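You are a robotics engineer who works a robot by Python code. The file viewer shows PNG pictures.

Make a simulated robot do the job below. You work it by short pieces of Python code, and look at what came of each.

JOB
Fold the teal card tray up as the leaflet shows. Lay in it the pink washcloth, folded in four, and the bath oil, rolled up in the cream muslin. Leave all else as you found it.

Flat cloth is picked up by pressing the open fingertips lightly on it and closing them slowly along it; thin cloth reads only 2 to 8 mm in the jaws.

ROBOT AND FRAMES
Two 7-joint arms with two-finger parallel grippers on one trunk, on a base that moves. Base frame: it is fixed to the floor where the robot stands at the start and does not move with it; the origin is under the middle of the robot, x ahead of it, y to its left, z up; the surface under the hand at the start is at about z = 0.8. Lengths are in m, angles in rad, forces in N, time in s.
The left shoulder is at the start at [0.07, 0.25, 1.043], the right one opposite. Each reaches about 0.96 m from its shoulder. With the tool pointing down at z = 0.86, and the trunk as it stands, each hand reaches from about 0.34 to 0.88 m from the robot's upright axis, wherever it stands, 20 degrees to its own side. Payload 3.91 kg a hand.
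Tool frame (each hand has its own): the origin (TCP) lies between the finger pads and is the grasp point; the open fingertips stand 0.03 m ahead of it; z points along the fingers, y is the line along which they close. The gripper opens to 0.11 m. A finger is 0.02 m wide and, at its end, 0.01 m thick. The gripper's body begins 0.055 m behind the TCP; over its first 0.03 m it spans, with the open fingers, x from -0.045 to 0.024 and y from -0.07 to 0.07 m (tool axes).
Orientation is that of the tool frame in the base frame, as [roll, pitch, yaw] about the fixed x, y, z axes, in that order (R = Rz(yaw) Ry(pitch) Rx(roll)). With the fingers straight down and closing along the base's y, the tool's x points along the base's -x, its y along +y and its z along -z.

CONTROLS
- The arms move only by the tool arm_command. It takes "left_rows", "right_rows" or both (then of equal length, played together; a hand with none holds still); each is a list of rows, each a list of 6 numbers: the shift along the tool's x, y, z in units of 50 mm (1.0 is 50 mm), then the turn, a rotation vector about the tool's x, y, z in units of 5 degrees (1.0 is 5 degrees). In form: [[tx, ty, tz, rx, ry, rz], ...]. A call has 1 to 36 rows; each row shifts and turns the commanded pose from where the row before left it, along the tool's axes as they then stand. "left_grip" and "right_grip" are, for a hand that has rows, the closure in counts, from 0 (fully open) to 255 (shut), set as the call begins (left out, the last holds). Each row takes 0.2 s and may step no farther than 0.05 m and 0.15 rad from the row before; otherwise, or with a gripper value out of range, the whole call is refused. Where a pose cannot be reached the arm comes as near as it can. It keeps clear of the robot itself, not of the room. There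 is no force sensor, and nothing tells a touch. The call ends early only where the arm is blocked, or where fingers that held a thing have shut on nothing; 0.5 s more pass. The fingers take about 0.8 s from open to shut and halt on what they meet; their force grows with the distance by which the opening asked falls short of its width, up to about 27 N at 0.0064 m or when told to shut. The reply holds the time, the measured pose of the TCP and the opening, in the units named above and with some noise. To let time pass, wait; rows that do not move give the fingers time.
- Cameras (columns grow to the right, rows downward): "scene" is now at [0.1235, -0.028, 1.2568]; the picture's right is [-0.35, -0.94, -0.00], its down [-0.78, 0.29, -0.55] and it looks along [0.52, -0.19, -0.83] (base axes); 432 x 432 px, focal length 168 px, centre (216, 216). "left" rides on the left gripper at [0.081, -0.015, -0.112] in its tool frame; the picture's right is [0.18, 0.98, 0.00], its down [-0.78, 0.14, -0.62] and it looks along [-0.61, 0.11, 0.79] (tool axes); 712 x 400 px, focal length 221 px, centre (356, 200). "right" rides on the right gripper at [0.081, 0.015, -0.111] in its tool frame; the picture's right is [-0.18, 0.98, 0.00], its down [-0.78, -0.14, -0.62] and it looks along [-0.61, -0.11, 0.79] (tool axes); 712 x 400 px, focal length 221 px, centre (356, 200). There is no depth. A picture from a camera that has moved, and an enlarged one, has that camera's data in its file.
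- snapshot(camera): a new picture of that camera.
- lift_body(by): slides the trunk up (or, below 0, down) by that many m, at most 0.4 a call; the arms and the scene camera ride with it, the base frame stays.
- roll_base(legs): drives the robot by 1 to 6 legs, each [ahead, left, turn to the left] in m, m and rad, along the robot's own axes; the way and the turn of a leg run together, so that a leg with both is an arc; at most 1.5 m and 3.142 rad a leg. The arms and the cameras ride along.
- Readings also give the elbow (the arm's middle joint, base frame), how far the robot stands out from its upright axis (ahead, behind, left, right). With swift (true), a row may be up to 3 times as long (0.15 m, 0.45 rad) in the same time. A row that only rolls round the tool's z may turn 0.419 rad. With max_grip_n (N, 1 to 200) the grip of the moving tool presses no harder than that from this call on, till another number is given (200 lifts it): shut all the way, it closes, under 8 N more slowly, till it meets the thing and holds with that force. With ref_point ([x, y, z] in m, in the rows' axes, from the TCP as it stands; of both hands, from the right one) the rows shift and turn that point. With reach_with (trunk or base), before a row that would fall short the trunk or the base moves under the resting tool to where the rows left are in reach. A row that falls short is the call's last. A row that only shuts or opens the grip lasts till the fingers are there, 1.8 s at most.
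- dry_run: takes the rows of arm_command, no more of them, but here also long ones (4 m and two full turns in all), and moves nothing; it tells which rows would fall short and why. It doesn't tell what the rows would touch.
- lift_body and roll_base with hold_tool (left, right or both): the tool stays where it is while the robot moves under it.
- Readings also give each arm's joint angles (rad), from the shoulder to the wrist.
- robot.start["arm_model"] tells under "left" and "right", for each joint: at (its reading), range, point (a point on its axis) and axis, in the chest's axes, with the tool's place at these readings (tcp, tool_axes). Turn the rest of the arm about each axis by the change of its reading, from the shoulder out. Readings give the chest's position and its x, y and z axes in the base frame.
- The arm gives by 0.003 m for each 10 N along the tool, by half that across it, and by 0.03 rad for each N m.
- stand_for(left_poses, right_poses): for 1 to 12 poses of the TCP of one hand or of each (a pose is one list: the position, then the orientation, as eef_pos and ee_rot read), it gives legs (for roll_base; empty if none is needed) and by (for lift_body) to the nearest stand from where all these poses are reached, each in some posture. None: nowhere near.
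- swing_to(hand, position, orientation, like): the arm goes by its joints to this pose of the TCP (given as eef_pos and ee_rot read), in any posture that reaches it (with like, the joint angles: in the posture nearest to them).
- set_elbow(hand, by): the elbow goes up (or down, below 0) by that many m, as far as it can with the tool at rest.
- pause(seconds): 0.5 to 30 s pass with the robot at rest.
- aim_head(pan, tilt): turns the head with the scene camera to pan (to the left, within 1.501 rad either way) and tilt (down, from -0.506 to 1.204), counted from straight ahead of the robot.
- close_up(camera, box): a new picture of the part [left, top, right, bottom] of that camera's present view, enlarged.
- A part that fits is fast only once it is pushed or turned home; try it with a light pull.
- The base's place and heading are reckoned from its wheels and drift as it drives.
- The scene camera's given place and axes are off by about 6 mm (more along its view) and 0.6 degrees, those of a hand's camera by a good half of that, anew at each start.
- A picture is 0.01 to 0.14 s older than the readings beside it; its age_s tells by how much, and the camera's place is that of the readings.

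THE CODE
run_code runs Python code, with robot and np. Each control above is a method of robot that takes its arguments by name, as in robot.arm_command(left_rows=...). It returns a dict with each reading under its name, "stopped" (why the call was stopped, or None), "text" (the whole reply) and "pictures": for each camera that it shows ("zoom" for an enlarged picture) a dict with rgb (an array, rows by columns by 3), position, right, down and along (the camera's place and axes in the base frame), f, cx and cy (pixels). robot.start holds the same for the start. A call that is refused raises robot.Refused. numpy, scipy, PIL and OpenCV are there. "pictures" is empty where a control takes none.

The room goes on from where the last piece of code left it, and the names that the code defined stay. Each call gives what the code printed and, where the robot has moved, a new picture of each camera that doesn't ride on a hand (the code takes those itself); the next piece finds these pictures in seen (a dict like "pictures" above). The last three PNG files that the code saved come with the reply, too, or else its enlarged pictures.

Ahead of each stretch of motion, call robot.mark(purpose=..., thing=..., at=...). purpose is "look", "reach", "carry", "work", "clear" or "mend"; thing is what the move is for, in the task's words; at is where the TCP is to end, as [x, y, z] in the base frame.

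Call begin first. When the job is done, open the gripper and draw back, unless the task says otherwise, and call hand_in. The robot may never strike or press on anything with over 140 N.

Request:
begin()

```text
The code runs in /workdir/runs/start0.
time: 0.0
left_eef_pos: [0.4978, 0.0234, 1.0236]
left_ee_rot: [3.138, -0.002, 3.133]
left_width: 0.11
left_joint angles: [1.895, 0.394, -1.499, 1.801, 1.908, -1.691, 1.429]
left_elbow: [0.4272, 0.3859, 1.1651]
right_eef_pos: [0.4657, -0.5258, 0.9762]
right_ee_rot: [-3.134, 0.002, 3.14]
right_width: 0.11
right_joint angles: [2.457, 1.443, -2.201, 1.859, 1.73, -1.782, 0.4]
right_elbow: [0.1208, -0.645, 1.087]
trunk travel left (down, up): [-0.478, 0.462]
robot x, y, heading: [0.0023, 0.0018, -0.005]
stands out: [0.54, 0.29, 0.45, 0.72]
chest position: [0.0034, -0.0014, 1.043]
chest axes: [[1.0, 0.0, -0.0033], [0.0, 1.0, 0.0016], [0.0033, -0.0016, 1.0]]
head pan, tilt: [-0.358, 0.981]
at 0 s; pictures: scene
```

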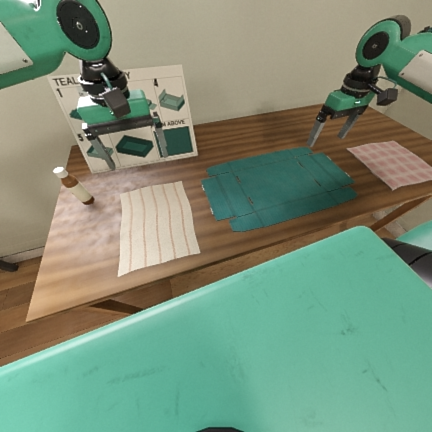

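```python
print(robot.start.keys())
for k,v in robot.start.items():
    if k not in ('pictures',): print(k, v)
from PIL import Image
def save(p,name):
    Image.fromarray(p['rgb']).save(name)
r=robot.close_up(camera='scene',box=[40,50,210,190]); print(r['pictures'].keys()); save(r['pictures']['zoom'],'a.png')
r=robot.close_up(camera='scene',box=[190,120,370,250]); save(r['pictures']['zoom'],'b.png')
r=robot.snapshot(camera='left'); save(r['pictures']['left'],'c.png')
```

```text
dict_keys(['stopped', 'text', 'time', 'left_eef_pos', 'left_ee_rot', 'left_width', 'left_joint angles', 'left_elbow', 'right_eef_pos', 'right_ee_rot', 'right_width', 'right_joint angles', 'right_elbow', 'trunk travel left (down, up)', 'robot x, y, heading', 'stands out', 'chest position', 'chest axes', 'head pan, tilt', 'pictures', 'arm_model'])
stopped None
text time: 0.0
left_eef_pos: [0.4978, 0.0234, 1.0236]
left_ee_rot: [3.138, -0.002, 3.133]
left_width: 0.11
left_joint angles: [1.895, 0.394, -1.499, 1.801, 1.908, -1.691, 1.429]
left_elbow: [0.4272, 0.3859, 1.1651]
right_eef_pos: [0.4657, -0.5258, 0.9762]
right_ee_rot: [-3.134, 0.002, 3.14]
right_width: 0.11
right_joint angles: [2.457, 1.443, -2.201, 1.859, 1.73, -1.782, 0.4]
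right_elbow: [0.1208, -0.645, 1.087]
trunk travel left (down, up): [-0.478, 0.462]
robot x, y, heading: [0.0023, 0.0018, -0.005]
stands out: [0.54, 0.29, 0.45, 0.72]
chest position: [0.0034, -0.0014, 1.043]
chest axes: [[1.0, 0.0, -0.0033], [0.0, 1.0, 0.0016], [0.0033, -0.0016, 1.0]]
head pan, tilt: [-0.358, 0.981]
time 0.0
left_eef_pos [0.4978, 0.0234, 1.0236]
left_ee_rot [3.138, -0.002, 3.133]
left_width 0.11
left_joint angles [1.895, 0.394, -1.499, 1.801, 1.908, -1.691, 1.429]
left_elbow [0.4272, 0.3859, 1.1651]
right_eef_pos [0.4657, -0.5258, 0.9762]
right_ee_rot [-3.134, 0.002, 3.14]
right_width 0.11
right_joint angles [2.457, 1.443, -2.201, 1.859, 1.73, -1.782, 0.4]
right_elbow [0.1208, -0.645, 1.087]
trunk travel left (down, up) [-0.478, 0.462]
robot x, y, heading [0.0023, 0.0018, -0.005]
stands out [0.54, 0.29, 0.45, 0.72]
chest position [0.0034, -0.0014, 1.043]
chest axes [[1.0, 0.0, -0.0033], [0.0, 1.0, 0.0016], [0.0033, -0.0016, 1.0]]
head pan, tilt [-0.358, 0.981]
arm_model {'left': {'at': [1.89613, 0.39514, -1.49854, 1.80153, 1.90817, -1.69157, 1.42942], 'range': [[-1.15192, 2.96706], [-0.40143, 2.56563], [-2.56563, 2.56563], [0.03491, 2.51327], [-2.86234, 2.86234], [-2.00713, 2.00713], [-3.00197, 3.00197]], 'point': [[0.0666, 0.1761, 0.0003], [0.0666, 0.2517, 0.0002], [0.1714, 0.2979, 0.0358], [0.4228, 0.3874, 0.1229], [0.4569, 0.2742, 0.1438], [0.4899, 0.0266, 0.1742], [0.4902, 0.0267, 0.1192]], 'axis': [[0.0, -1.0, 0.0016], [-0.3227, 0.0015, 0.9465], [-0.8736, -0.3854, -0.2972], [0.3481, -0.0682, -0.935], [-0.1312, 0.984, -0.1206], [-0.9911, -0.1328, -0.0053], [-0.0052, -0.0006, 1.0]], 'slides': [False, False, False, False, False, False, False], 'tcp': [0.4909, 0.0267, -0.0158], 'tool_axes': [[-1.0, 0.0082, -0.0052], [0.0082, 1.0, 0.0006], [0.0052, 0.0006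, -1.0]]}, 'right': {'at': [2.45777, 1.44409, -2.20069, 1.85895, 1.73049, -1.78216, 0.39951], 'range': [[-1.15192, 2.96706], [-0.40143, 2.56563], [-2.56563, 2.56563], [0.03491, 2.51327], [-2.86234, 2.86234], [-2.00713, 2.00713], [-3.00197, 3.00197]], 'point': [[0.0666, -0.1727, 0.0008], [0.0666, -0.2483, 0.0009], [0.0761, -0.3674, 0.0129], [0.1176, -0.643, 0.0459], [0.2312, -0.6164, 0.0746], [0.4576, -0.5208, 0.1283], [0.458, -0.5214, 0.0733]], 'axis': [[0.0, -1.0, 0.0016], [0.7773, -0.001, -0.6292], [0.0795, -0.9918, 0.0998], [-0.2605, 0.076, 0.9625], [0.8999, 0.3801, 0.2136], [0.3866, -0.9222, 0.0122], [0.0084, -0.0098, -0.9999]], 'slides': [False, False, False, False, False, False, False], 'tcp': [0.4592, -0.5227, -0.0617], 'tool_axes': [[-1.0, 0.0025, -0.0084], [0.0026, 0.9999, -0.0097], [0.0084, -0.0098, -0.9999]]}}
dict_keys(['zoom'])
at 0 s; pictures: a.png, b.png, c.png
```

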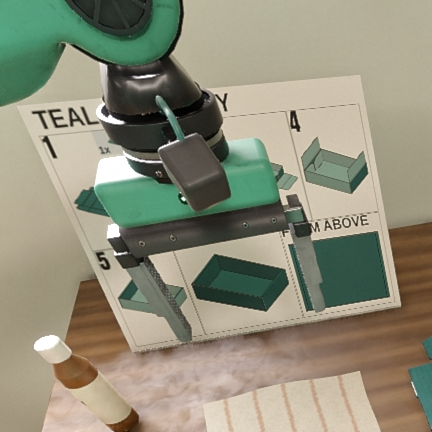

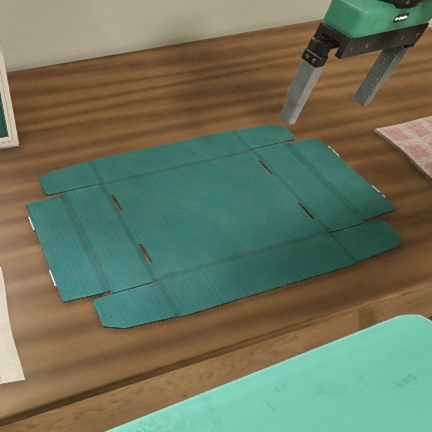

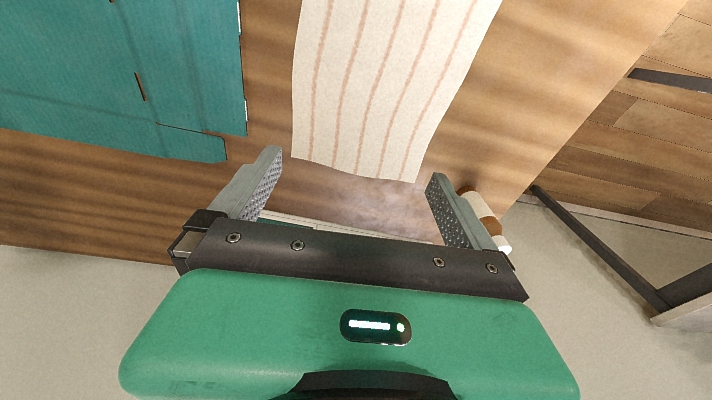

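```python
r=robot.snapshot(camera='right'); save(r['pictures']['right'],'a.png'); PR0=r['pictures']['right']
r=robot.snapshot(camera='left'); PL0=r['pictures']['left']
r=robot.snapshot(camera='scene'); PS0=r['pictures']['scene']
Image.fromarray(PS0['rgb']).resize((1296,1296),Image.LANCZOS).save('b.png')
print({k:v for k,v in PS0.items() if k!='rgb'})
print({k:v for k,v in PR0.items() if k!='rgb'})
print({k:v for k,v in PL0.items() if k!='rgb'})
r=robot.close_up(camera='scene',box=[330,110,432,212]); save(r['pictures']['zoom'],'c.png')
```

```text
{'position': array([ 0.1235, -0.028 ,  1.2568]), 'right': array([-3.508e-01, -9.365e-01, -3.000e-04]), 'down': array([-0.7801,  0.2924, -0.5532]), 'along': array([ 0.5181, -0.1938, -0.8331]), 'f': 167.6, 'cx': 216.0, 'cy': 216.0, 'age_s': 0.126}
{'position': array([ 0.3846, -0.5103,  1.0891]), 'right': array([ 0.1811,  0.9834, -0.0053]), 'down': array([ 0.7734, -0.1389,  0.6185]), 'along': array([ 0.6076, -0.1162, -0.7857]), 'f': 220.9, 'cx': 356.0, 'cy': 200.0, 'age_s': 0.122}
{'position': array([0.4167, 0.0102, 1.1358]), 'right': array([-0.1699,  0.9854,  0.0043]), 'down': array([0.7769, 0.1312, 0.6158]), 'along': array([ 0.6062,  0.108 , -0.7879]), 'f': 220.9, 'cx': 356.0, 'cy': 200.0, 'age_s': 0.111}
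at 0 s; pictures: a.png, b.png, c.png
```

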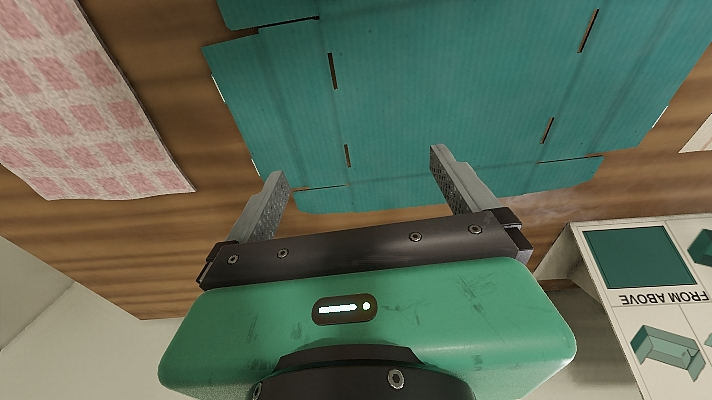

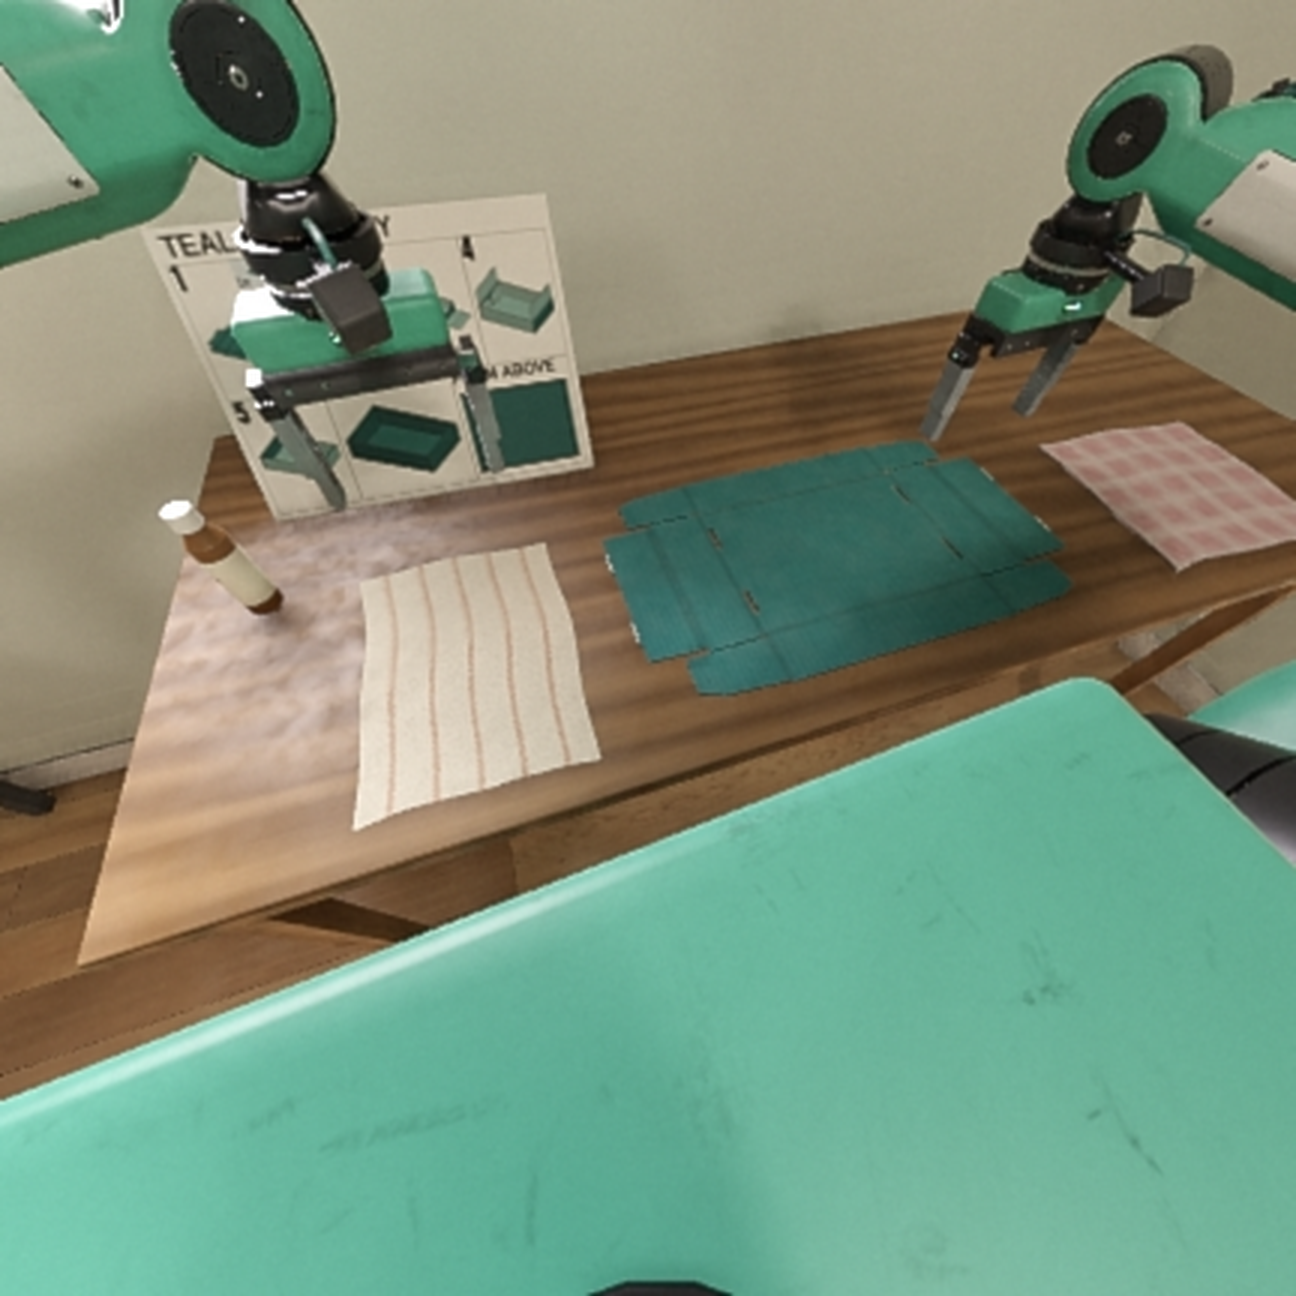

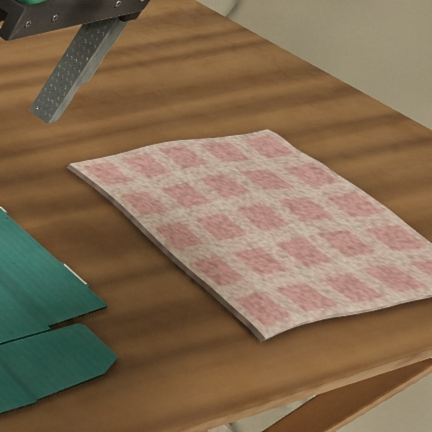

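```python
import cv2
from scipy.spatial.transform import Rotation as Rot
def ray(p,u,v):
    d=np.array(p['along'])+np.array(p['right'])*(u-p['cx'])/p['f']+np.array(p['down'])*(v-p['cy'])/p['f']
    return np.array(p['position']),d/np.linalg.norm(d)
def onz(p,u,v,z):
    o,d=ray(p,u,v); return o+d*(z-o[2])/d[2]
def proj(p,X):
    X=np.atleast_2d(X)-np.array(p['position'])
    w=X@np.array(p['along'])
    return np.stack([p['cx']+p['f']*(X@np.array(p['right']))/w,p['cy']+p['f']*(X@np.array(p['down']))/w],-1)
def tri(obs):
    A=np.zeros((3,3));b=np.zeros(3)
    for p,u,v in obs:
        o,d=ray(p,u,v);M=np.eye(3)-np.outer(d,d);A+=M;b+=M@o
    X=np.linalg.solve(A,b)
    return X,[np.round(proj(p,X)[0]-[u,v],1) for p,u,v in obs]
def ortho(p,z,x0,x1,y0,y1,res=0.001,grid=0.05):
    xs=np.arange(x1,x0,-res);ys=np.arange(y1,y0,-res)
    XX,YY=np.meshgrid(xs,ys,indexing='ij')
    P=np.stack([XX,YY,np.full_like(XX,z)],-1).reshape(-1,3)
    uv=proj(p,P).reshape(len(xs),len(ys),2).astype(np.float32)-0.5
    im=cv2.remap(np.ascontiguousarray(p['rgb']),uv[...,0],uv[...,1],cv2.INTER_CUBIC)
    if grid:
        ov=im.copy()
        for x in np.arange(np.ceil(x0/grid)*grid,x1,grid):
            r=int(round((x1-x)/res));cv2.line(ov,(0,r),(im.shape[1],r),(255,255,0),1)
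        for y in np.arange(np.ceil(y0/grid)*grid,y1,grid):
            c=int(round((y1-y)/res));cv2.line(ov,(c,0),(c,im.shape[0]),(255,255,0),1)
        im=cv2.addWeighted(im,0.75,ov,0.25,0)
        for x in np.arange(np.ceil(x0/grid)*grid,x1,grid):
            r=int(round((x1-x)/res));cv2.putText(im,'%.2f'%x,(0,r),0,0.4,(255,255,255),1)
        for y in np.arange(np.ceil(y0/grid)*grid,y1,grid):
            c=int(round((y1-y)/res));cv2.putText(im,'%.2f'%y,(c-15,10),0,0.35,(255,255,255),1)
    return im
def sv(im,name): Image.fromarray(im).save(name)
Z1=robot.close_up(camera='scene',box=[190,120,370,250])['pictures']['zoom']
print({k:v for k,v in Z1.items() if k!='rgb'})
# slots: far-left slot etc
print(tri([(Z1,116,203),(PR0,547,131),(PL0,140,86)]))
print(tri([(Z1,145,254),(PR0,588,31)]))
print(tri([(Z1,265,167),(PR0,347,156)]))
print(tri([(Z1,306,211),(PR0,333,71)]))
print(tri([(PS0,1042/3,446/3),(PR0,195,191)]))
print(tri([(PS0,546/3,544/3),(PL0,292,156),(PR0,679,152)]))
print(tri([(PS0,361/3,581/3),(PL0,416,182)]))
sv(ortho(PS0,0.8,0.2,0.95,-1.15,0.35,res=0.0012),'a.png')
```

```text
{'position': array([ 0.1235, -0.028 ,  1.2568]), 'right': array([-3.508e-01, -9.365e-01, -3.000e-04]), 'down': array([-0.7801,  0.2924, -0.5532]), 'along': array([ 0.5181, -0.1938, -0.8331]), 'f': 402.3, 'cx': 62.4, 'cy': 290.4, 'age_s': 0.126}
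(array([ 0.53724135, -0.27646151,  0.79369752]), [array([0.8, 1. ]), array([ 1.3, -3.1]), array([0.2, 4.4])])
(array([ 0.43126046, -0.27203049,  0.79321088]), [array([-0.7, -0.9]), array([-0.5, -1.6])])
(array([ 0.52740417, -0.55195681,  0.79643996]), [array([-0.3, -0.4]), array([-0.3, -0.5])])
(array([ 0.41732484, -0.54635674,  0.79742956]), [array([-1.4, -0.8]), array([-1.4, -1.9])])
(array([ 0.54120257, -0.80714482,  0.80059569]), [array([-0.6, -0.2]), array([-1.4, -1. ])])
(array([ 0.61241928, -0.06936872,  0.78631209]), [array([-0. ,  0.5]), array([-0.9,  1.8]), array([ 0.8, -1.1])])
(array([0.61151488, 0.15223689, 0.80686478]), [array([-0.4, -0. ]), array([-0.7, -0.3])])
at 0 s; pictures: a.png
```

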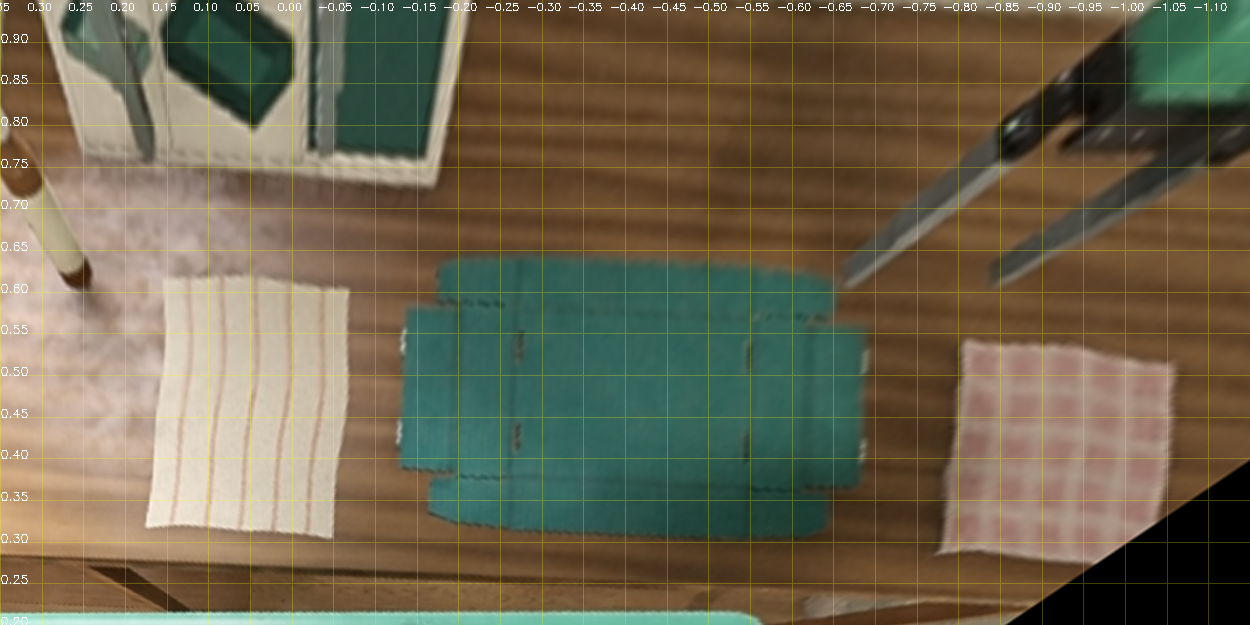

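```python
robot.mark(purpose='reach',thing='teal card tray',at=[0.42,-0.38,1.02])
r=robot.roll_base(legs=[[-0.08,-0.39,-0.037]])
print(r['text'])
robot.mark(purpose='look',thing='leaflet',at=r['left_eef_pos'])
r=robot.aim_head(pan=0.35,tilt=0.75)
print(r['text'])
S=r
p=r['pictures']['scene']
print(proj(p,[[0.76,0.25,0.8],[0.73,-0.17,0.8],[0.85,0.25,1.1],[0.82,-0.17,1.1]]))
```

```text
time: 2.8
left_eef_pos: [0.4055, -0.3877, 1.0236]
left_ee_rot: [3.136, -0.002, 3.093]
left_width: 0.11
left_joint angles: [1.895, 0.393, -1.499, 1.799, 1.909, -1.693, 1.429]
left_elbow: [0.3491, -0.023, 1.165]
right_eef_pos: [0.3518, -0.9347, 0.9757]
right_ee_rot: [-3.136, 0.0, 3.099]
right_width: 0.11
right_joint angles: [2.456, 1.443, -2.201, 1.857, 1.731, -1.782, 0.398]
right_elbow: [0.003, -1.0389, 1.0871]
trunk travel left (down, up): [-0.478, 0.462]
robot x, y, heading: [-0.0911, -0.3894, -0.041]
stands out: [0.55, 0.29, 0.45, 0.72]
chest position: [-0.0895, -0.3924, 1.0431]
chest axes: [[0.9992, -0.0395, -0.0033], [0.0396, 0.9992, 0.0021], [0.0033, -0.0022, 1.0]]
head pan, tilt: [-0.358, 0.981]
time: 4.3
left_eef_pos: [0.4053, -0.3868, 1.0239]
left_ee_rot: [3.136, -0.002, 3.094]
left_width: 0.11
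left_joint angles: [1.895, 0.393, -1.499, 1.799, 1.909, -1.693, 1.429]
left_elbow: [0.3488, -0.0219, 1.1651]
right_eef_pos: [0.3519, -0.9341, 0.9761]
right_ee_rot: [-3.136, 0.0, 3.099]
right_width: 0.11
right_joint angles: [2.457, 1.443, -2.199, 1.859, 1.731, -1.782, 0.4]
right_elbow: [0.0029, -1.0391, 1.088]
trunk travel left (down, up): [-0.478, 0.462]
robot x, y, heading: [-0.091, -0.3893, -0.041]
stands out: [0.55, 0.29, 0.45, 0.72]
chest position: [-0.0895, -0.3919, 1.0431]
chest axes: [[0.9992, -0.0393, -0.0033], [0.0393, 0.9992, 0.0016], [0.0032, -0.0017, 1.0]]
head pan, tilt: [0.353, 0.752]
Traceback (most recent call last):
  File "code4", line 8, in <module>
    p=r['pictures']['scene']
      ~~~~~~~~~~~~~^^^^^^^^^
KeyError: 'scene'
at 4 s; pictures: scene
```

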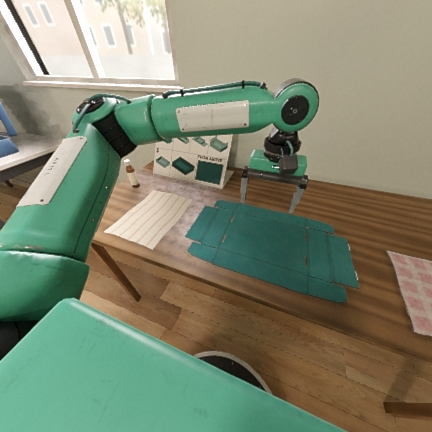

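```python
r=robot.close_up(camera='scene',box=[148,110,238,200]); save(r['pictures']['zoom'],'a.png')
r=robot.snapshot(camera='left'); PL1=r['pictures']['left']; save(PL1,'b.png')
r=robot.close_up(camera='scene',box=[180,160,365,345]); Z2=r['pictures']['zoom']; save(Z2,'c.png')
```

```text
at 4 s; pictures: a.png, b.png, c.png
```

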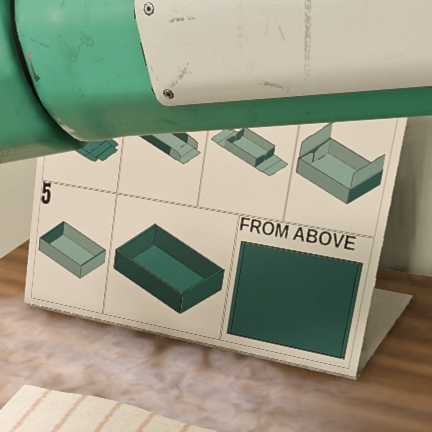

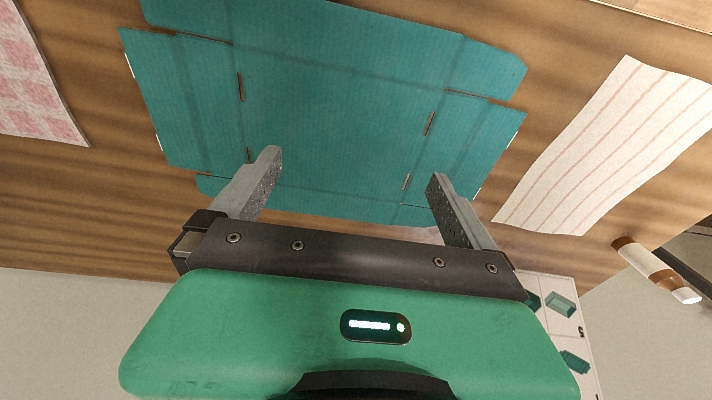

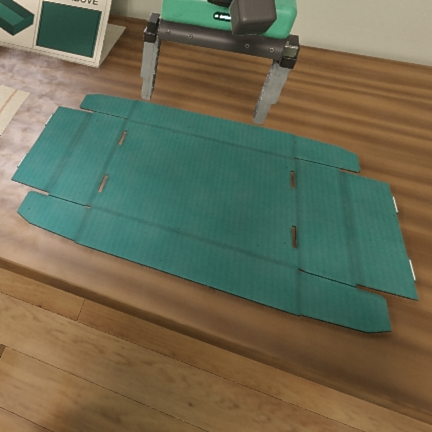

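```python
Za=robot.close_up(camera='scene',box=[180,180,270,270])['pictures']['zoom']
Zb=robot.close_up(camera='scene',box=[275,215,365,305])['pictures']['zoom']
sv(ortho(Z2,0.797,0.27,0.68,-0.75,-0.08,res=0.0005),'a.png')
sv(ortho(PL1,0.797,0.27,0.68,-0.75,-0.08,res=0.0005),'b.png')
sv(np.hstack([cv2.resize(Za['rgb'],None,fx=1.8,fy=1.8,interpolation=cv2.INTER_CUBIC),cv2.resize(Zb['rgb'],None,fx=1.8,fy=1.8,interpolation=cv2.INTER_CUBIC)]),'c.png')
```

```text
at 4 s; pictures: a.png, b.png, c.png
```

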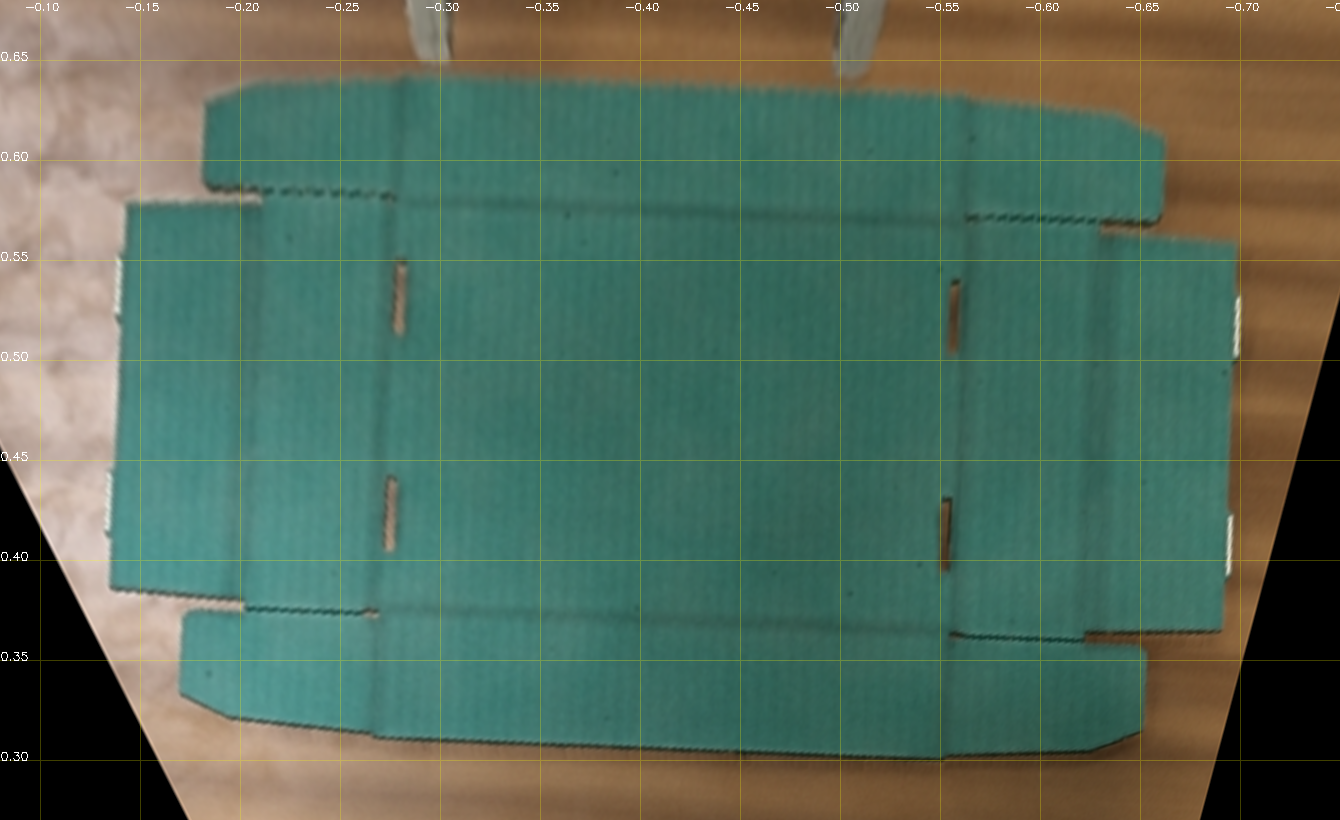

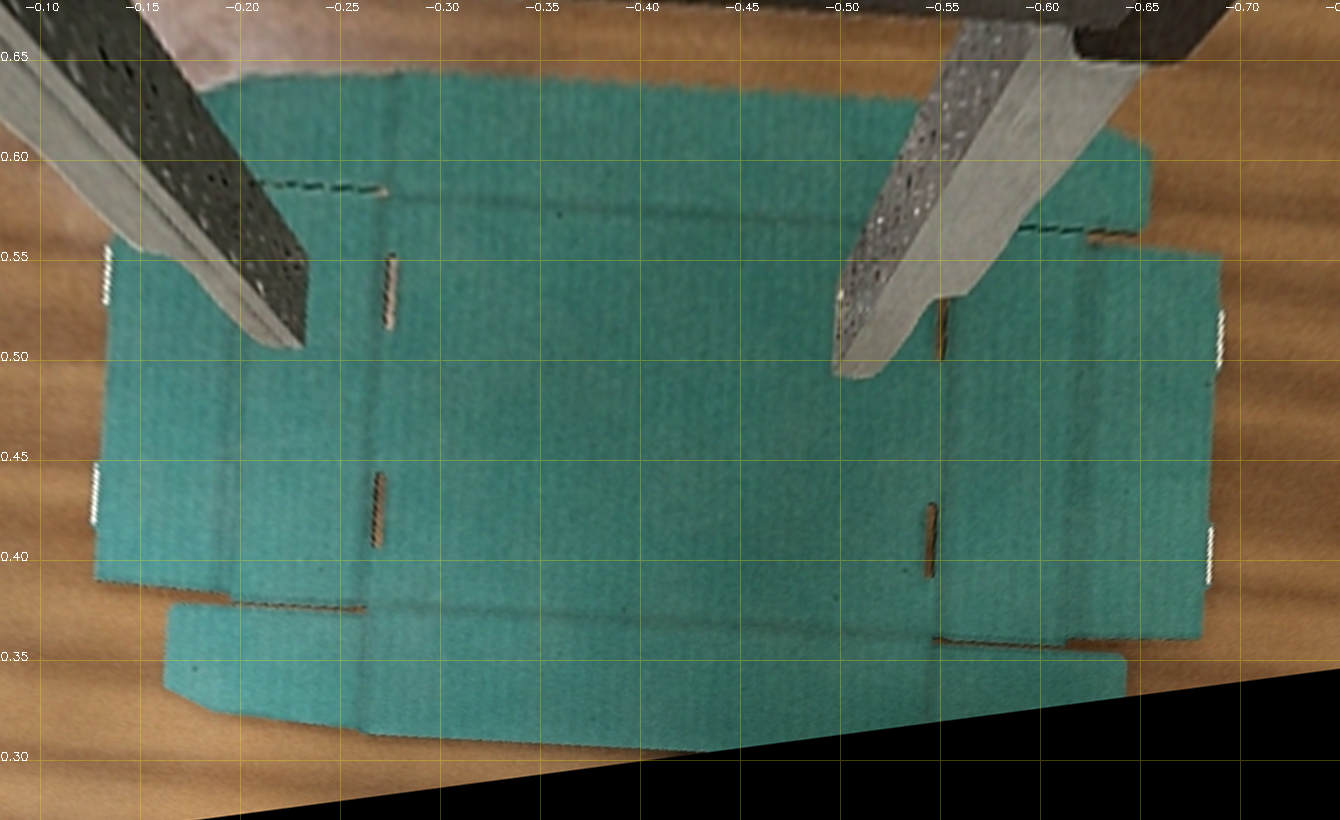

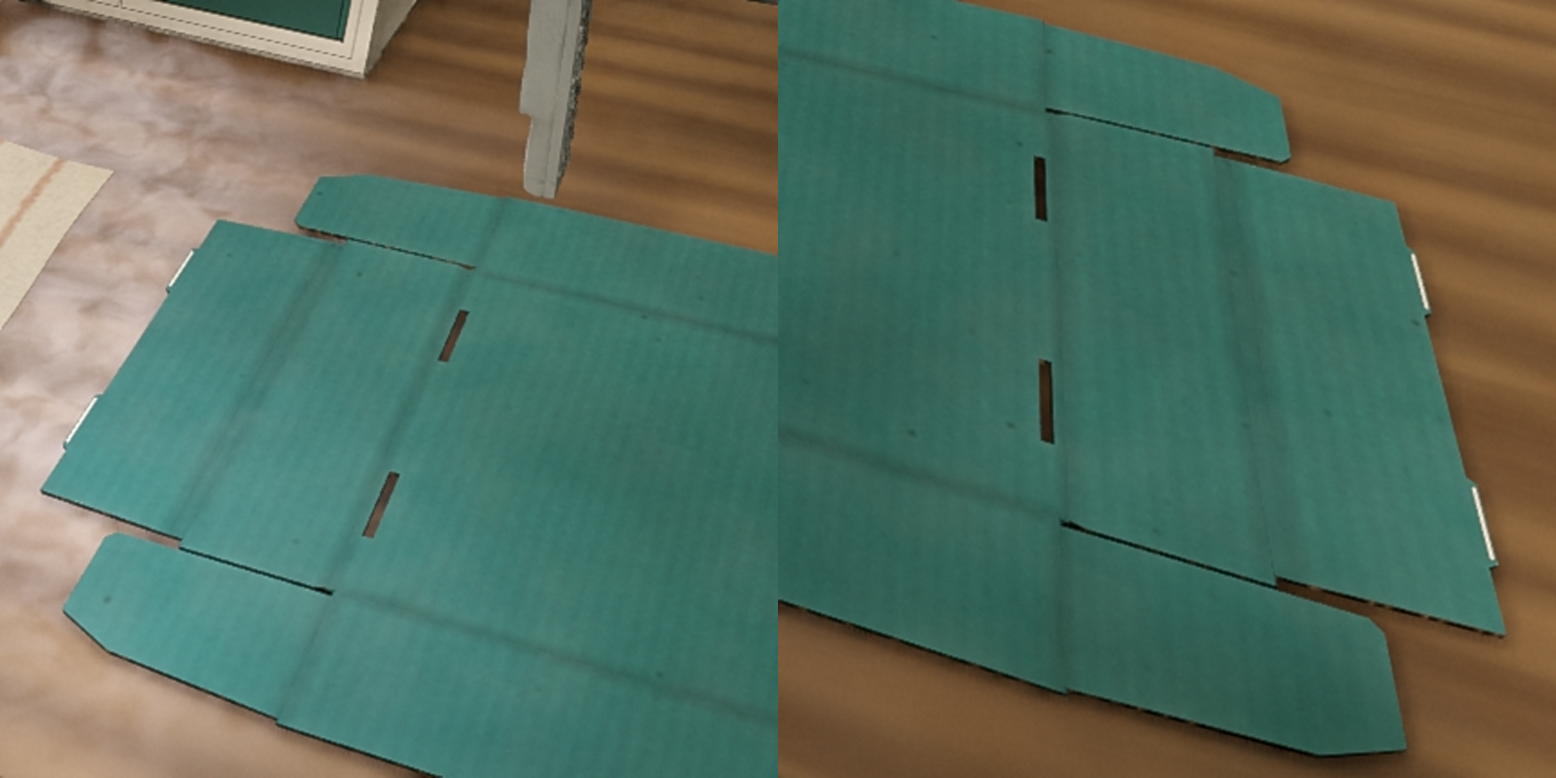

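```python
def cu(cam,box):
    return robot.close_up(camera=cam,box=box)['pictures']['zoom']
def big(p,s): return cv2.resize(p['rgb'],None,fx=s,fy=s,interpolation=cv2.INTER_CUBIC)
La=cu('left',[400,20,560,240]); Lb=cu('left',[100,0,280,210])
print(La['rgb'].shape,Lb['rgb'].shape)
save(La,'a.png'); save(Lb,'b.png')
Zc=cu('scene',[182,222,242,282]); Zd=cu('scene',[295,250,365,320])
sv(np.hstack([big(Zc,1.8),big(Zd,1.8)]),'c.png')
```

```text
(400, 712, 3) (400, 712, 3)
at 4 s; pictures: a.png, b.png, c.png
```

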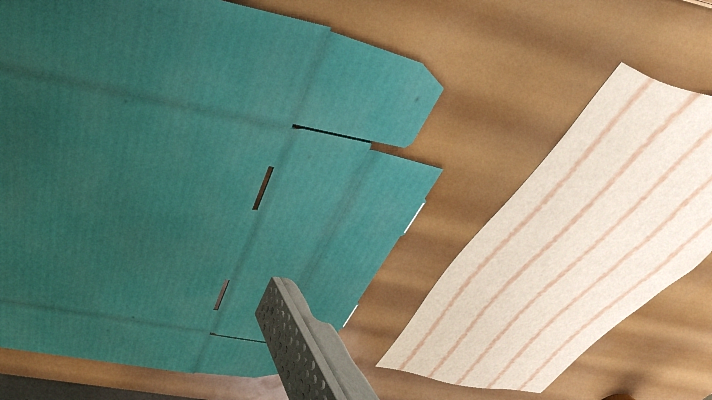

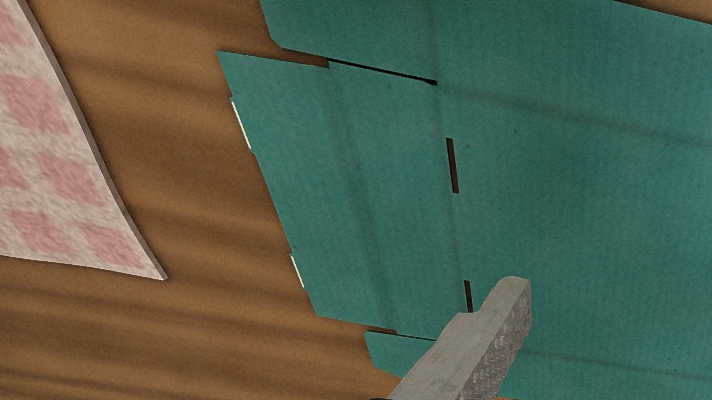

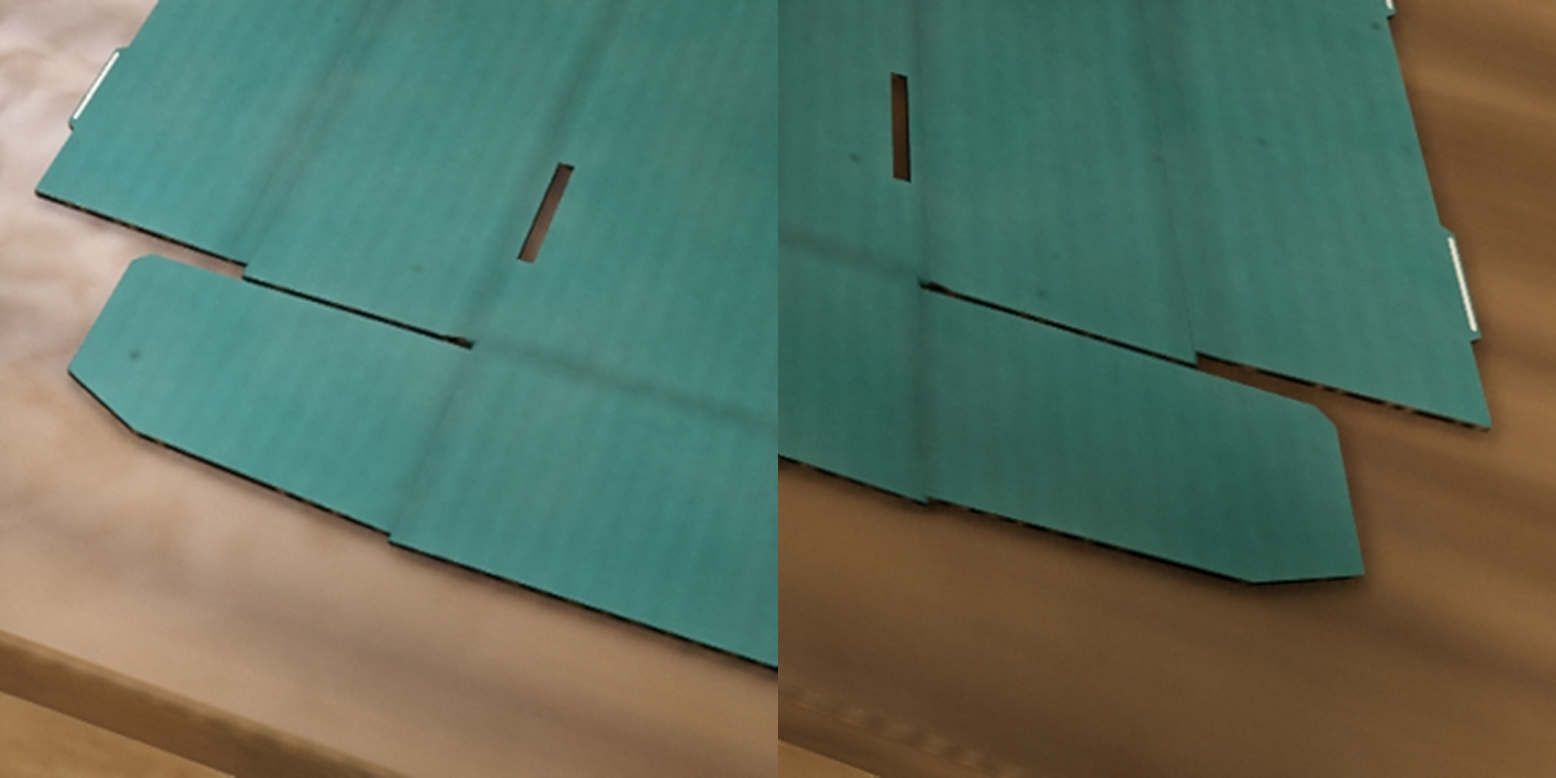

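```python
def T(n,*obs):
    X,e=tri(obs); print(n,np.round(X,4),e); return X
s=1.8
T('slotNL',(Zc,546/s,213/s),(La,263,188))
T('slit root NL',(Zc,473/s,345/s),(La,293,126))
T('wall corner NL',(Zc,388/s,540/s),(La,330,27))
T('ear tip NL',(Zc,68/s,370/s),(La,444,88))
T('ear chamf NL',(Zc,137/s,432/s),(La,421,61))
T('inner corner NL',(Zc,35/s,189/s),(La,443,169))
T('outer corner NL',(Zc,243/s,276/s),(La,372,142))
T('slotFL',(Za,454/s,336/s),(La,221.5,294.5))
T('slotNR',(Zd,(901-778)/s,127/s),(Lb,453,165))
T('slit root NR',(Zd,(920-778)/s,285/s),(Lb,437,82))
T('inner corner NR',(Zd,(1491-778)/s,427/s),(Lb,217,51))
T('outer corner NR',(Zd,(1197-778)/s,363/s),(Lb,329,62))
T('inner corner FR',(Zb,(1395-778)/s,201/s),(Lb,316,315))
T('ear FR low',(Zb,(1290-778)/s,157/s),(Lb,365,333))
T('slotFR',(Zb,(1040-778)/s,157/s),(Lb,467,310))
print(Zc['position'],La['position'])
```

```text
slotNL [ 0.4221 -0.2731  0.8003] [array([-3.8, -3.6]), array([-2.6, -1.8])]
slit root NL [ 0.3736 -0.2664  0.8   ] [array([-4.7, -4.4]), array([-3.4, -2.2])]
wall corner NL [ 0.3126 -0.2637  0.7982] [array([-4.7, -4.1]), array([-3.5, -2.1])]
ear tip NL [ 0.335  -0.1667  0.7986] [array([-4.3, -5.7]), array([-3.8, -3. ])]
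ear chamf NL [ 0.3222 -0.1924  0.7991] [array([-4. , -4.7]), array([-3.3, -2.4])]
inner corner NL [ 0.3882 -0.1322  0.7987] [array([-2.9, -4.7]), array([-2.7, -2.5])]
outer corner NL [ 0.3765 -0.2003  0.7997] [array([-3.4, -4.2]), array([-2.7, -2.2])]
slotFL [ 0.5289 -0.2788  0.8016] [array([-1.6, -1.8]), array([-1.6, -1.3])]
slotNR [ 0.4087 -0.5476  0.8001] [array([-8. ,  0.4]), array([-5.6,  0.3])]
slit root NR [ 0.3595 -0.5496  0.7988] [array([-9.1,  0.1]), array([-6.6, -0.1])]
inner corner NR [ 0.362  -0.6849  0.798 ] [array([-11.4,   2.4]), array([-8.7,  1. ])]
outer corner NR [ 0.3582 -0.6168  0.7979] [array([-10.7,   1.3]), array([-8. ,  0.4])]
inner corner FR [ 0.5523 -0.6919  0.8005] [array([-5. ,  2.4]), array([-4.2,  2.1])]
ear FR low [ 0.5675 -0.6555  0.799 ] [array([-5. ,  2.2]), array([-4.1,  2. ])]
slotFR [ 0.5179 -0.5474  0.8173] [array([-3.3,  0.6]), array([-2.7,  0.7])]
[ 0.0441 -0.3676  1.2753] [ 0.3243 -0.3971  1.1359]
at 4 s; pictures: none, as the robot has not moved
```

```python
from scipy.spatial.transform import Slerp
from scipy.interpolate import PchipInterpolator
def Rx(a): return Rot.from_euler('x',a,degrees=True).as_matrix()
def Ry(a): return Rot.from_euler('y',a,degrees=True).as_matrix()
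def Rz(a): return Rot.from_euler('z',a,degrees=True).as_matrix()
def meas(r,h): return np.array(r[h+'_eef_pos'],float),Rot.from_euler('xyz',r[h+'_ee_rot']).as_matrix()
CMD={h:meas(S,h) for h in ('left','right')}
LAST=S
def rows_from(start,poses):
    p,R=start;rows=[]
    for q,Q in poses:
        t=R.T@(q-p)/0.05; w=Rot.from_matrix(R.T@Q).as_rotvec()/np.radians(5)
        rows.append([float(x) for x in np.r_[t,w]]); p,R=q,Q
    return rows
def path(start,wps,v=0.035,w=0.12,n=None,ease=True,smooth=True):
    P=[start[0]]+[np.array(x[0],float) for x in wps]; Rs=[start[1]]+[x[1] for x in wps]
    d=[max(np.linalg.norm(P[i+1]-P[i])/v,Rot.from_matrix(Rs[i].T@Rs[i+1]).magnitude()/w,1e-3) for i in range(len(wps))]
    t=np.r_[0,np.cumsum(d)]
    f=PchipInterpolator(t,np.array(P)) if smooth and len(P)>2 else (lambda s:np.array([np.interp(s,t,np.array(P)[:,k]) for k in range(3)]).T)
    sl=Slerp(t,Rot.from_matrix(np.array(Rs)))
    N=n or max(1,int(np.ceil(t[-1]+(1.5 if ease and t[-1]>1.5 else 0))))
    while True:
        wt=np.ones(N)
        if ease and N>=4: wt[0]=wt[-1]=0.4; wt[1]=wt[-2]=0.85
        s=np.clip(np.cumsum(wt)/wt.sum()*t[-1],0,t[-1])
        out=list(zip(f(s),sl(s).as_matrix()))
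        rw=np.array(rows_from(start,out))
        if np.linalg.norm(rw[:,:3],axis=1).max()<0.99 and np.linalg.norm(rw[:,3:],axis=1).max()<1.70: return out
        N+=1
def cnt(w): return int(round(np.clip(255*(1-w/0.11),0,255)))
def show(r):
    for h in ('left','right'):
        p,R=meas(r,h); e=p-CMD[h][0]; a=np.degrees(Rot.from_matrix(R@CMD[h][1].T).as_rotvec())
        print(h,'pos',np.round(p,4),'err mm',np.round(e*1000,1),'rot',np.round(a,1),'w',r[h+'_width'])
    if r['stopped']: print('STOPPED',r['stopped'])
def play(L=None,R=None,lg=None,rg=None,dry=False,quiet=False,**kw):
    global LAST
    n=max(len(L or []),len(R or []))
    if L: L=list(L)+[L[-1]]*(n-len(L))
    if R: R=list(R)+[R[-1]]*(n-len(R))
    if dry:
        a={}
        if L: a['left_rows']=rows_from(CMD['left'],L)
        if R: a['right_rows']=rows_from(CMD['right'],R)
        r=robot.dry_run(**a); print(n,'rows:',r['text']); return r
    for i in range(0,n,36):
        a=dict(kw)
        if L:
            a['left_rows']=rows_from(CMD['left'],L[i:i+36])
            if lg is not None: a['left_grip']=cnt(lg)
        if R:
            a['right_rows']=rows_from(CMD['right'],R[i:i+36])
            if rg is not None: a['right_grip']=cnt(rg)
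        r=robot.arm_command(**a); LAST=r
        if L: CMD['left']=L[i:i+36][-1]
        if R: CMD['right']=R[i:i+36][-1]
        if r['stopped']: print(r['text']); break
    if not quiet: show(r)
    return r
def both(Lw,Rw,**k):
    a=path(CMD['left'],Lw,**k); b=path(CMD['right'],Rw,**k); n=max(len(a),len(b))
    return path(CMD['left'],Lw,n=n,**k),path(CMD['right'],Rw,n=n,**k)
# tray frame
TC=np.array([0.472,-0.411]); TA=-2.8
def W(u,v,z): return np.r_[TC,0]+Rz(TA)@np.array([u,v,z])
def DOWN(yaw): return Rz(yaw)@Rx(180)
def tipP(tip,R,y=0,x=0): return (np.array(tip)-R@np.array([x,y,0.03]),R)
RL=Rz(TA)@Ry(-2.2)@DOWN(90)      # near finger lower
RH=Rz(TA)@Rx(25)@DOWN(-90)
print(RL.round(3),RH.round(3))
Lw=[(W(-0.10,0.045,0.96),Rz(TA)@DOWN(125)),tipP(W(-0.178,0.045,0.83),RL,y=-0.055)]
Rw=[(W(-0.02,-0.16,0.93),Rz(TA)@Rx(18)@DOWN(-110)),tipP(W(0,-0.045,0.83),RH)]
a,b=both(Lw,Rw)
print(Lw[-1][0],Rw[-1][0])
play(a,b,dry=True)
```

```text
[[ 0.049  0.998  0.038]
 [ 0.999 -0.049 -0.002]
 [ 0.     0.038 -0.999]] [[-0.044 -0.999  0.021]
 [-0.905  0.049  0.422]
 [-0.423  0.    -0.906]]
[ 0.35015433 -0.35998696  0.86208922] [ 0.46918242 -0.46860969  0.85718923]
16 rows: every row is in reach
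at 4 s; pictures: scene
```

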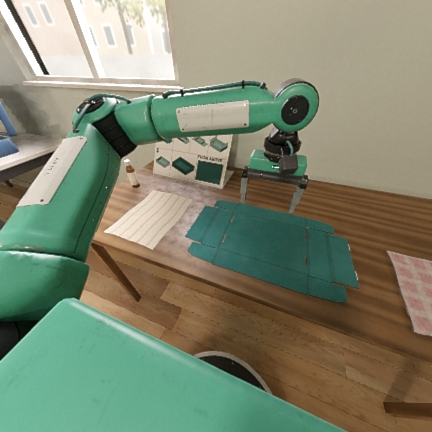

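```python
robot.mark(purpose='reach',thing='teal card tray',at=list(Lw[-1][0]))
r=play(a,b,lg=0.11,rg=0.075)
print(r['text'])
save(cu('scene',[145,95,245,195]),'a.png')
PL=robot.snapshot(camera='left')['pictures']['left']; save(PL,'b.png')
PR=robot.snapshot(camera='right')['pictures']['right']; save(PR,'c.png')
```

```text
left pos [ 0.35   -0.3594  0.8631] err mm [-0.2  0.6  1. ] rot [-0.2  0.2  0.1] w 0.11
right pos [ 0.4686 -0.4682  0.8584] err mm [-0.6  0.4  1.2] rot [ 0.2 -0.1 -0.2] w 0.075
time: 8.5
left_eef_pos: [0.35, -0.3594, 0.8631]
left_ee_rot: [3.107, 0.003, 1.524]
left_width: 0.11
left_joint angles: [1.59, 0.487, -1.555, 2.119, 1.559, -1.581, 0.052]
left_elbow: [0.356, 0.0121, 1.05]
right_eef_pos: [0.4686, -0.4682, 0.8584]
right_ee_rot: [-3.14, 0.44, -1.622]
right_width: 0.075
right_joint angles: [1.838, 0.595, -1.941, 1.831, 1.934, -0.906, -0.478]
right_elbow: [0.29, -0.8641, 1.1262]
left joints allow a turn about the tool's z of: [2.967, -2.967]
right joints allow a turn about the tool's z of: [4.014, -2.443]
trunk travel left (down, up): [-0.478, 0.462]
robot x, y, heading: [-0.091, -0.3893, -0.04]
stands out: [0.62, 0.29, 0.49, 0.54]
chest position: [-0.0886, -0.3907, 1.0422]
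chest axes: [[0.9992, -0.0393, -0.0041], [0.0393, 0.9992, 0.0002], [0.0041, -0.0004, 1.0]]
head pan, tilt: [0.353, 0.752]
at 9 s; pictures: scene, a.png, b.png, c.png
```

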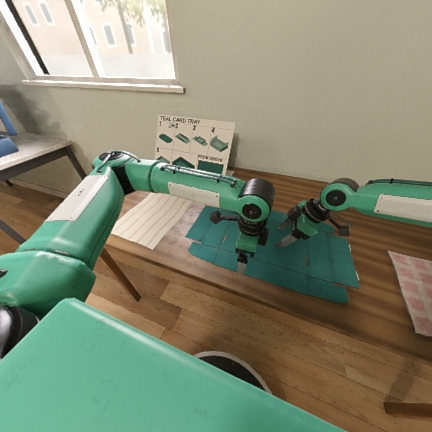

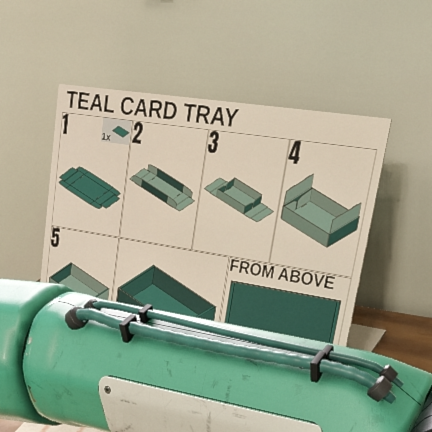

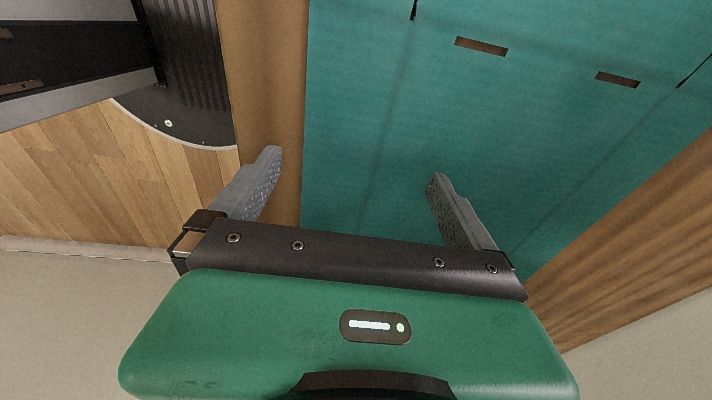

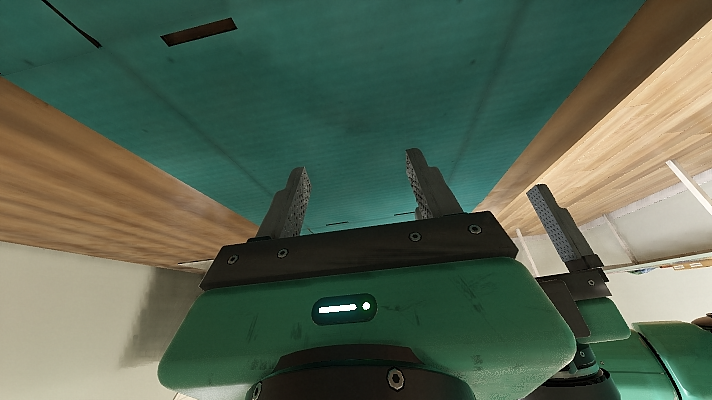

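```python
sv(np.hstack([big(cu('scene',[155,112,200,157]),1.8),big(cu('scene',[190,116,238,164]),1.8)]),'a.png')
def toolpts(r,h,pts):
    p,R=meas(r,h); return np.array([p+R@np.array(q) for q in pts])
def draw(p,pts,im=None,c=(255,0,0),s=1):
    im=big(p,s) if im is None else im
    for u,v in proj(p,pts): cv2.circle(im,(int(round(u*s-0.5)),int(round(v*s-0.5))),3,c,-1)
    return im
F=cu('left',[230,110,470,245])
w=0.055
pts=toolpts(LAST,'left',[[x,sy*y,0.03] for x in (-0.01,0.01) for sy in (-1,1) for y in (w,w+0.01)])
sv(draw(F,pts,s=2),'b.png')
def orthoT(p,z,u0,u1,v0,v1,res=0.0005,grid=0.02):
    us=np.arange(u1,u0,-res);vs=np.arange(v1,v0,-res)
    UU,VV=np.meshgrid(us,vs,indexing='ij')
    P=np.stack([UU,VV,np.full_like(UU,z)],-1).reshape(-1,3)@Rz(TA).T+np.r_[TC,0]
    uv=proj(p,P); bad=(P-p['position'])@p['along']<=0; uv[bad]=-10
    uv=uv.reshape(len(us),len(vs),2).astype(np.float32)-0.5
    im=cv2.remap(np.ascontiguousarray(p['rgb']),uv[...,0],uv[...,1],cv2.INTER_CUBIC)
    ov=im.copy()
    for x in np.arange(np.ceil(u0/grid)*grid,u1,grid):
        r=int(round((u1-x)/res));cv2.line(ov,(0,r),(im.shape[1],r),(255,255,0),1)
    for y in np.arange(np.ceil(v0/grid)*grid,v1,grid):
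        c=int(round((v1-y)/res));cv2.line(ov,(c,0),(c,im.shape[0]),(255,255,0),1)
    im=cv2.addWeighted(im,0.8,ov,0.2,0)
    for x in np.arange(np.ceil(u0/grid)*grid,u1,grid):
        r=int(round((u1-x)/res));cv2.putText(im,'%.2f'%x,(0,r),0,0.4,(255,255,255),1)
    for y in np.arange(np.ceil(v0/grid)*grid,v1,grid):
        c=int(round((v1-y)/res));cv2.putText(im,'%.2f'%y,(c-15,10),0,0.33,(255,255,255),1)
    return im
def toT(X): return Rz(TA).T@(np.array(X)-np.r_[TC,0])
sv(np.hstack([orthoT(PL,0.80,-0.22,0.2,-0.1,0.2),orthoT(PR,0.80,-0.22,0.2,-0.2,0.16)]),'c.png')
for n,uv in dict(e1=(310,2),e2=(304,110),e3=(300,222),slotN=(481,46),slotF=(617,79),slitN=(412,20),slitF=(677,88)).items(): print(n,toT(onz(PL,*uv,0.80)).round(4))
print(tri([(PL,481,46),(PL1,429,124)]),tri([(PL,617,79),(PL1,406,182)]))
```

```text
e1 [-0.1653  0.1342  0.8   ]
e2 [-0.1665  0.0722  0.8   ]
e3 [-0.1665 -0.0464  0.8   ]
slotN [-0.054   0.1328  0.8   ]
slotF [0.0556 0.1326 0.8   ]
slitN [-0.1035  0.1373  0.8   ]
slitF [0.1073 0.1356 0.8   ]
(array([ 0.41950736, -0.27518878,  0.8121434 ]), [array([ 2.2, -0.7]), array([-0.2, -0.8])]) (array([ 0.52490127, -0.28040148,  0.80893723]), [array([ 2.2, -0.8]), array([-0.4, -0.5])])
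at 9 s; pictures: a.png, b.png, c.png
```

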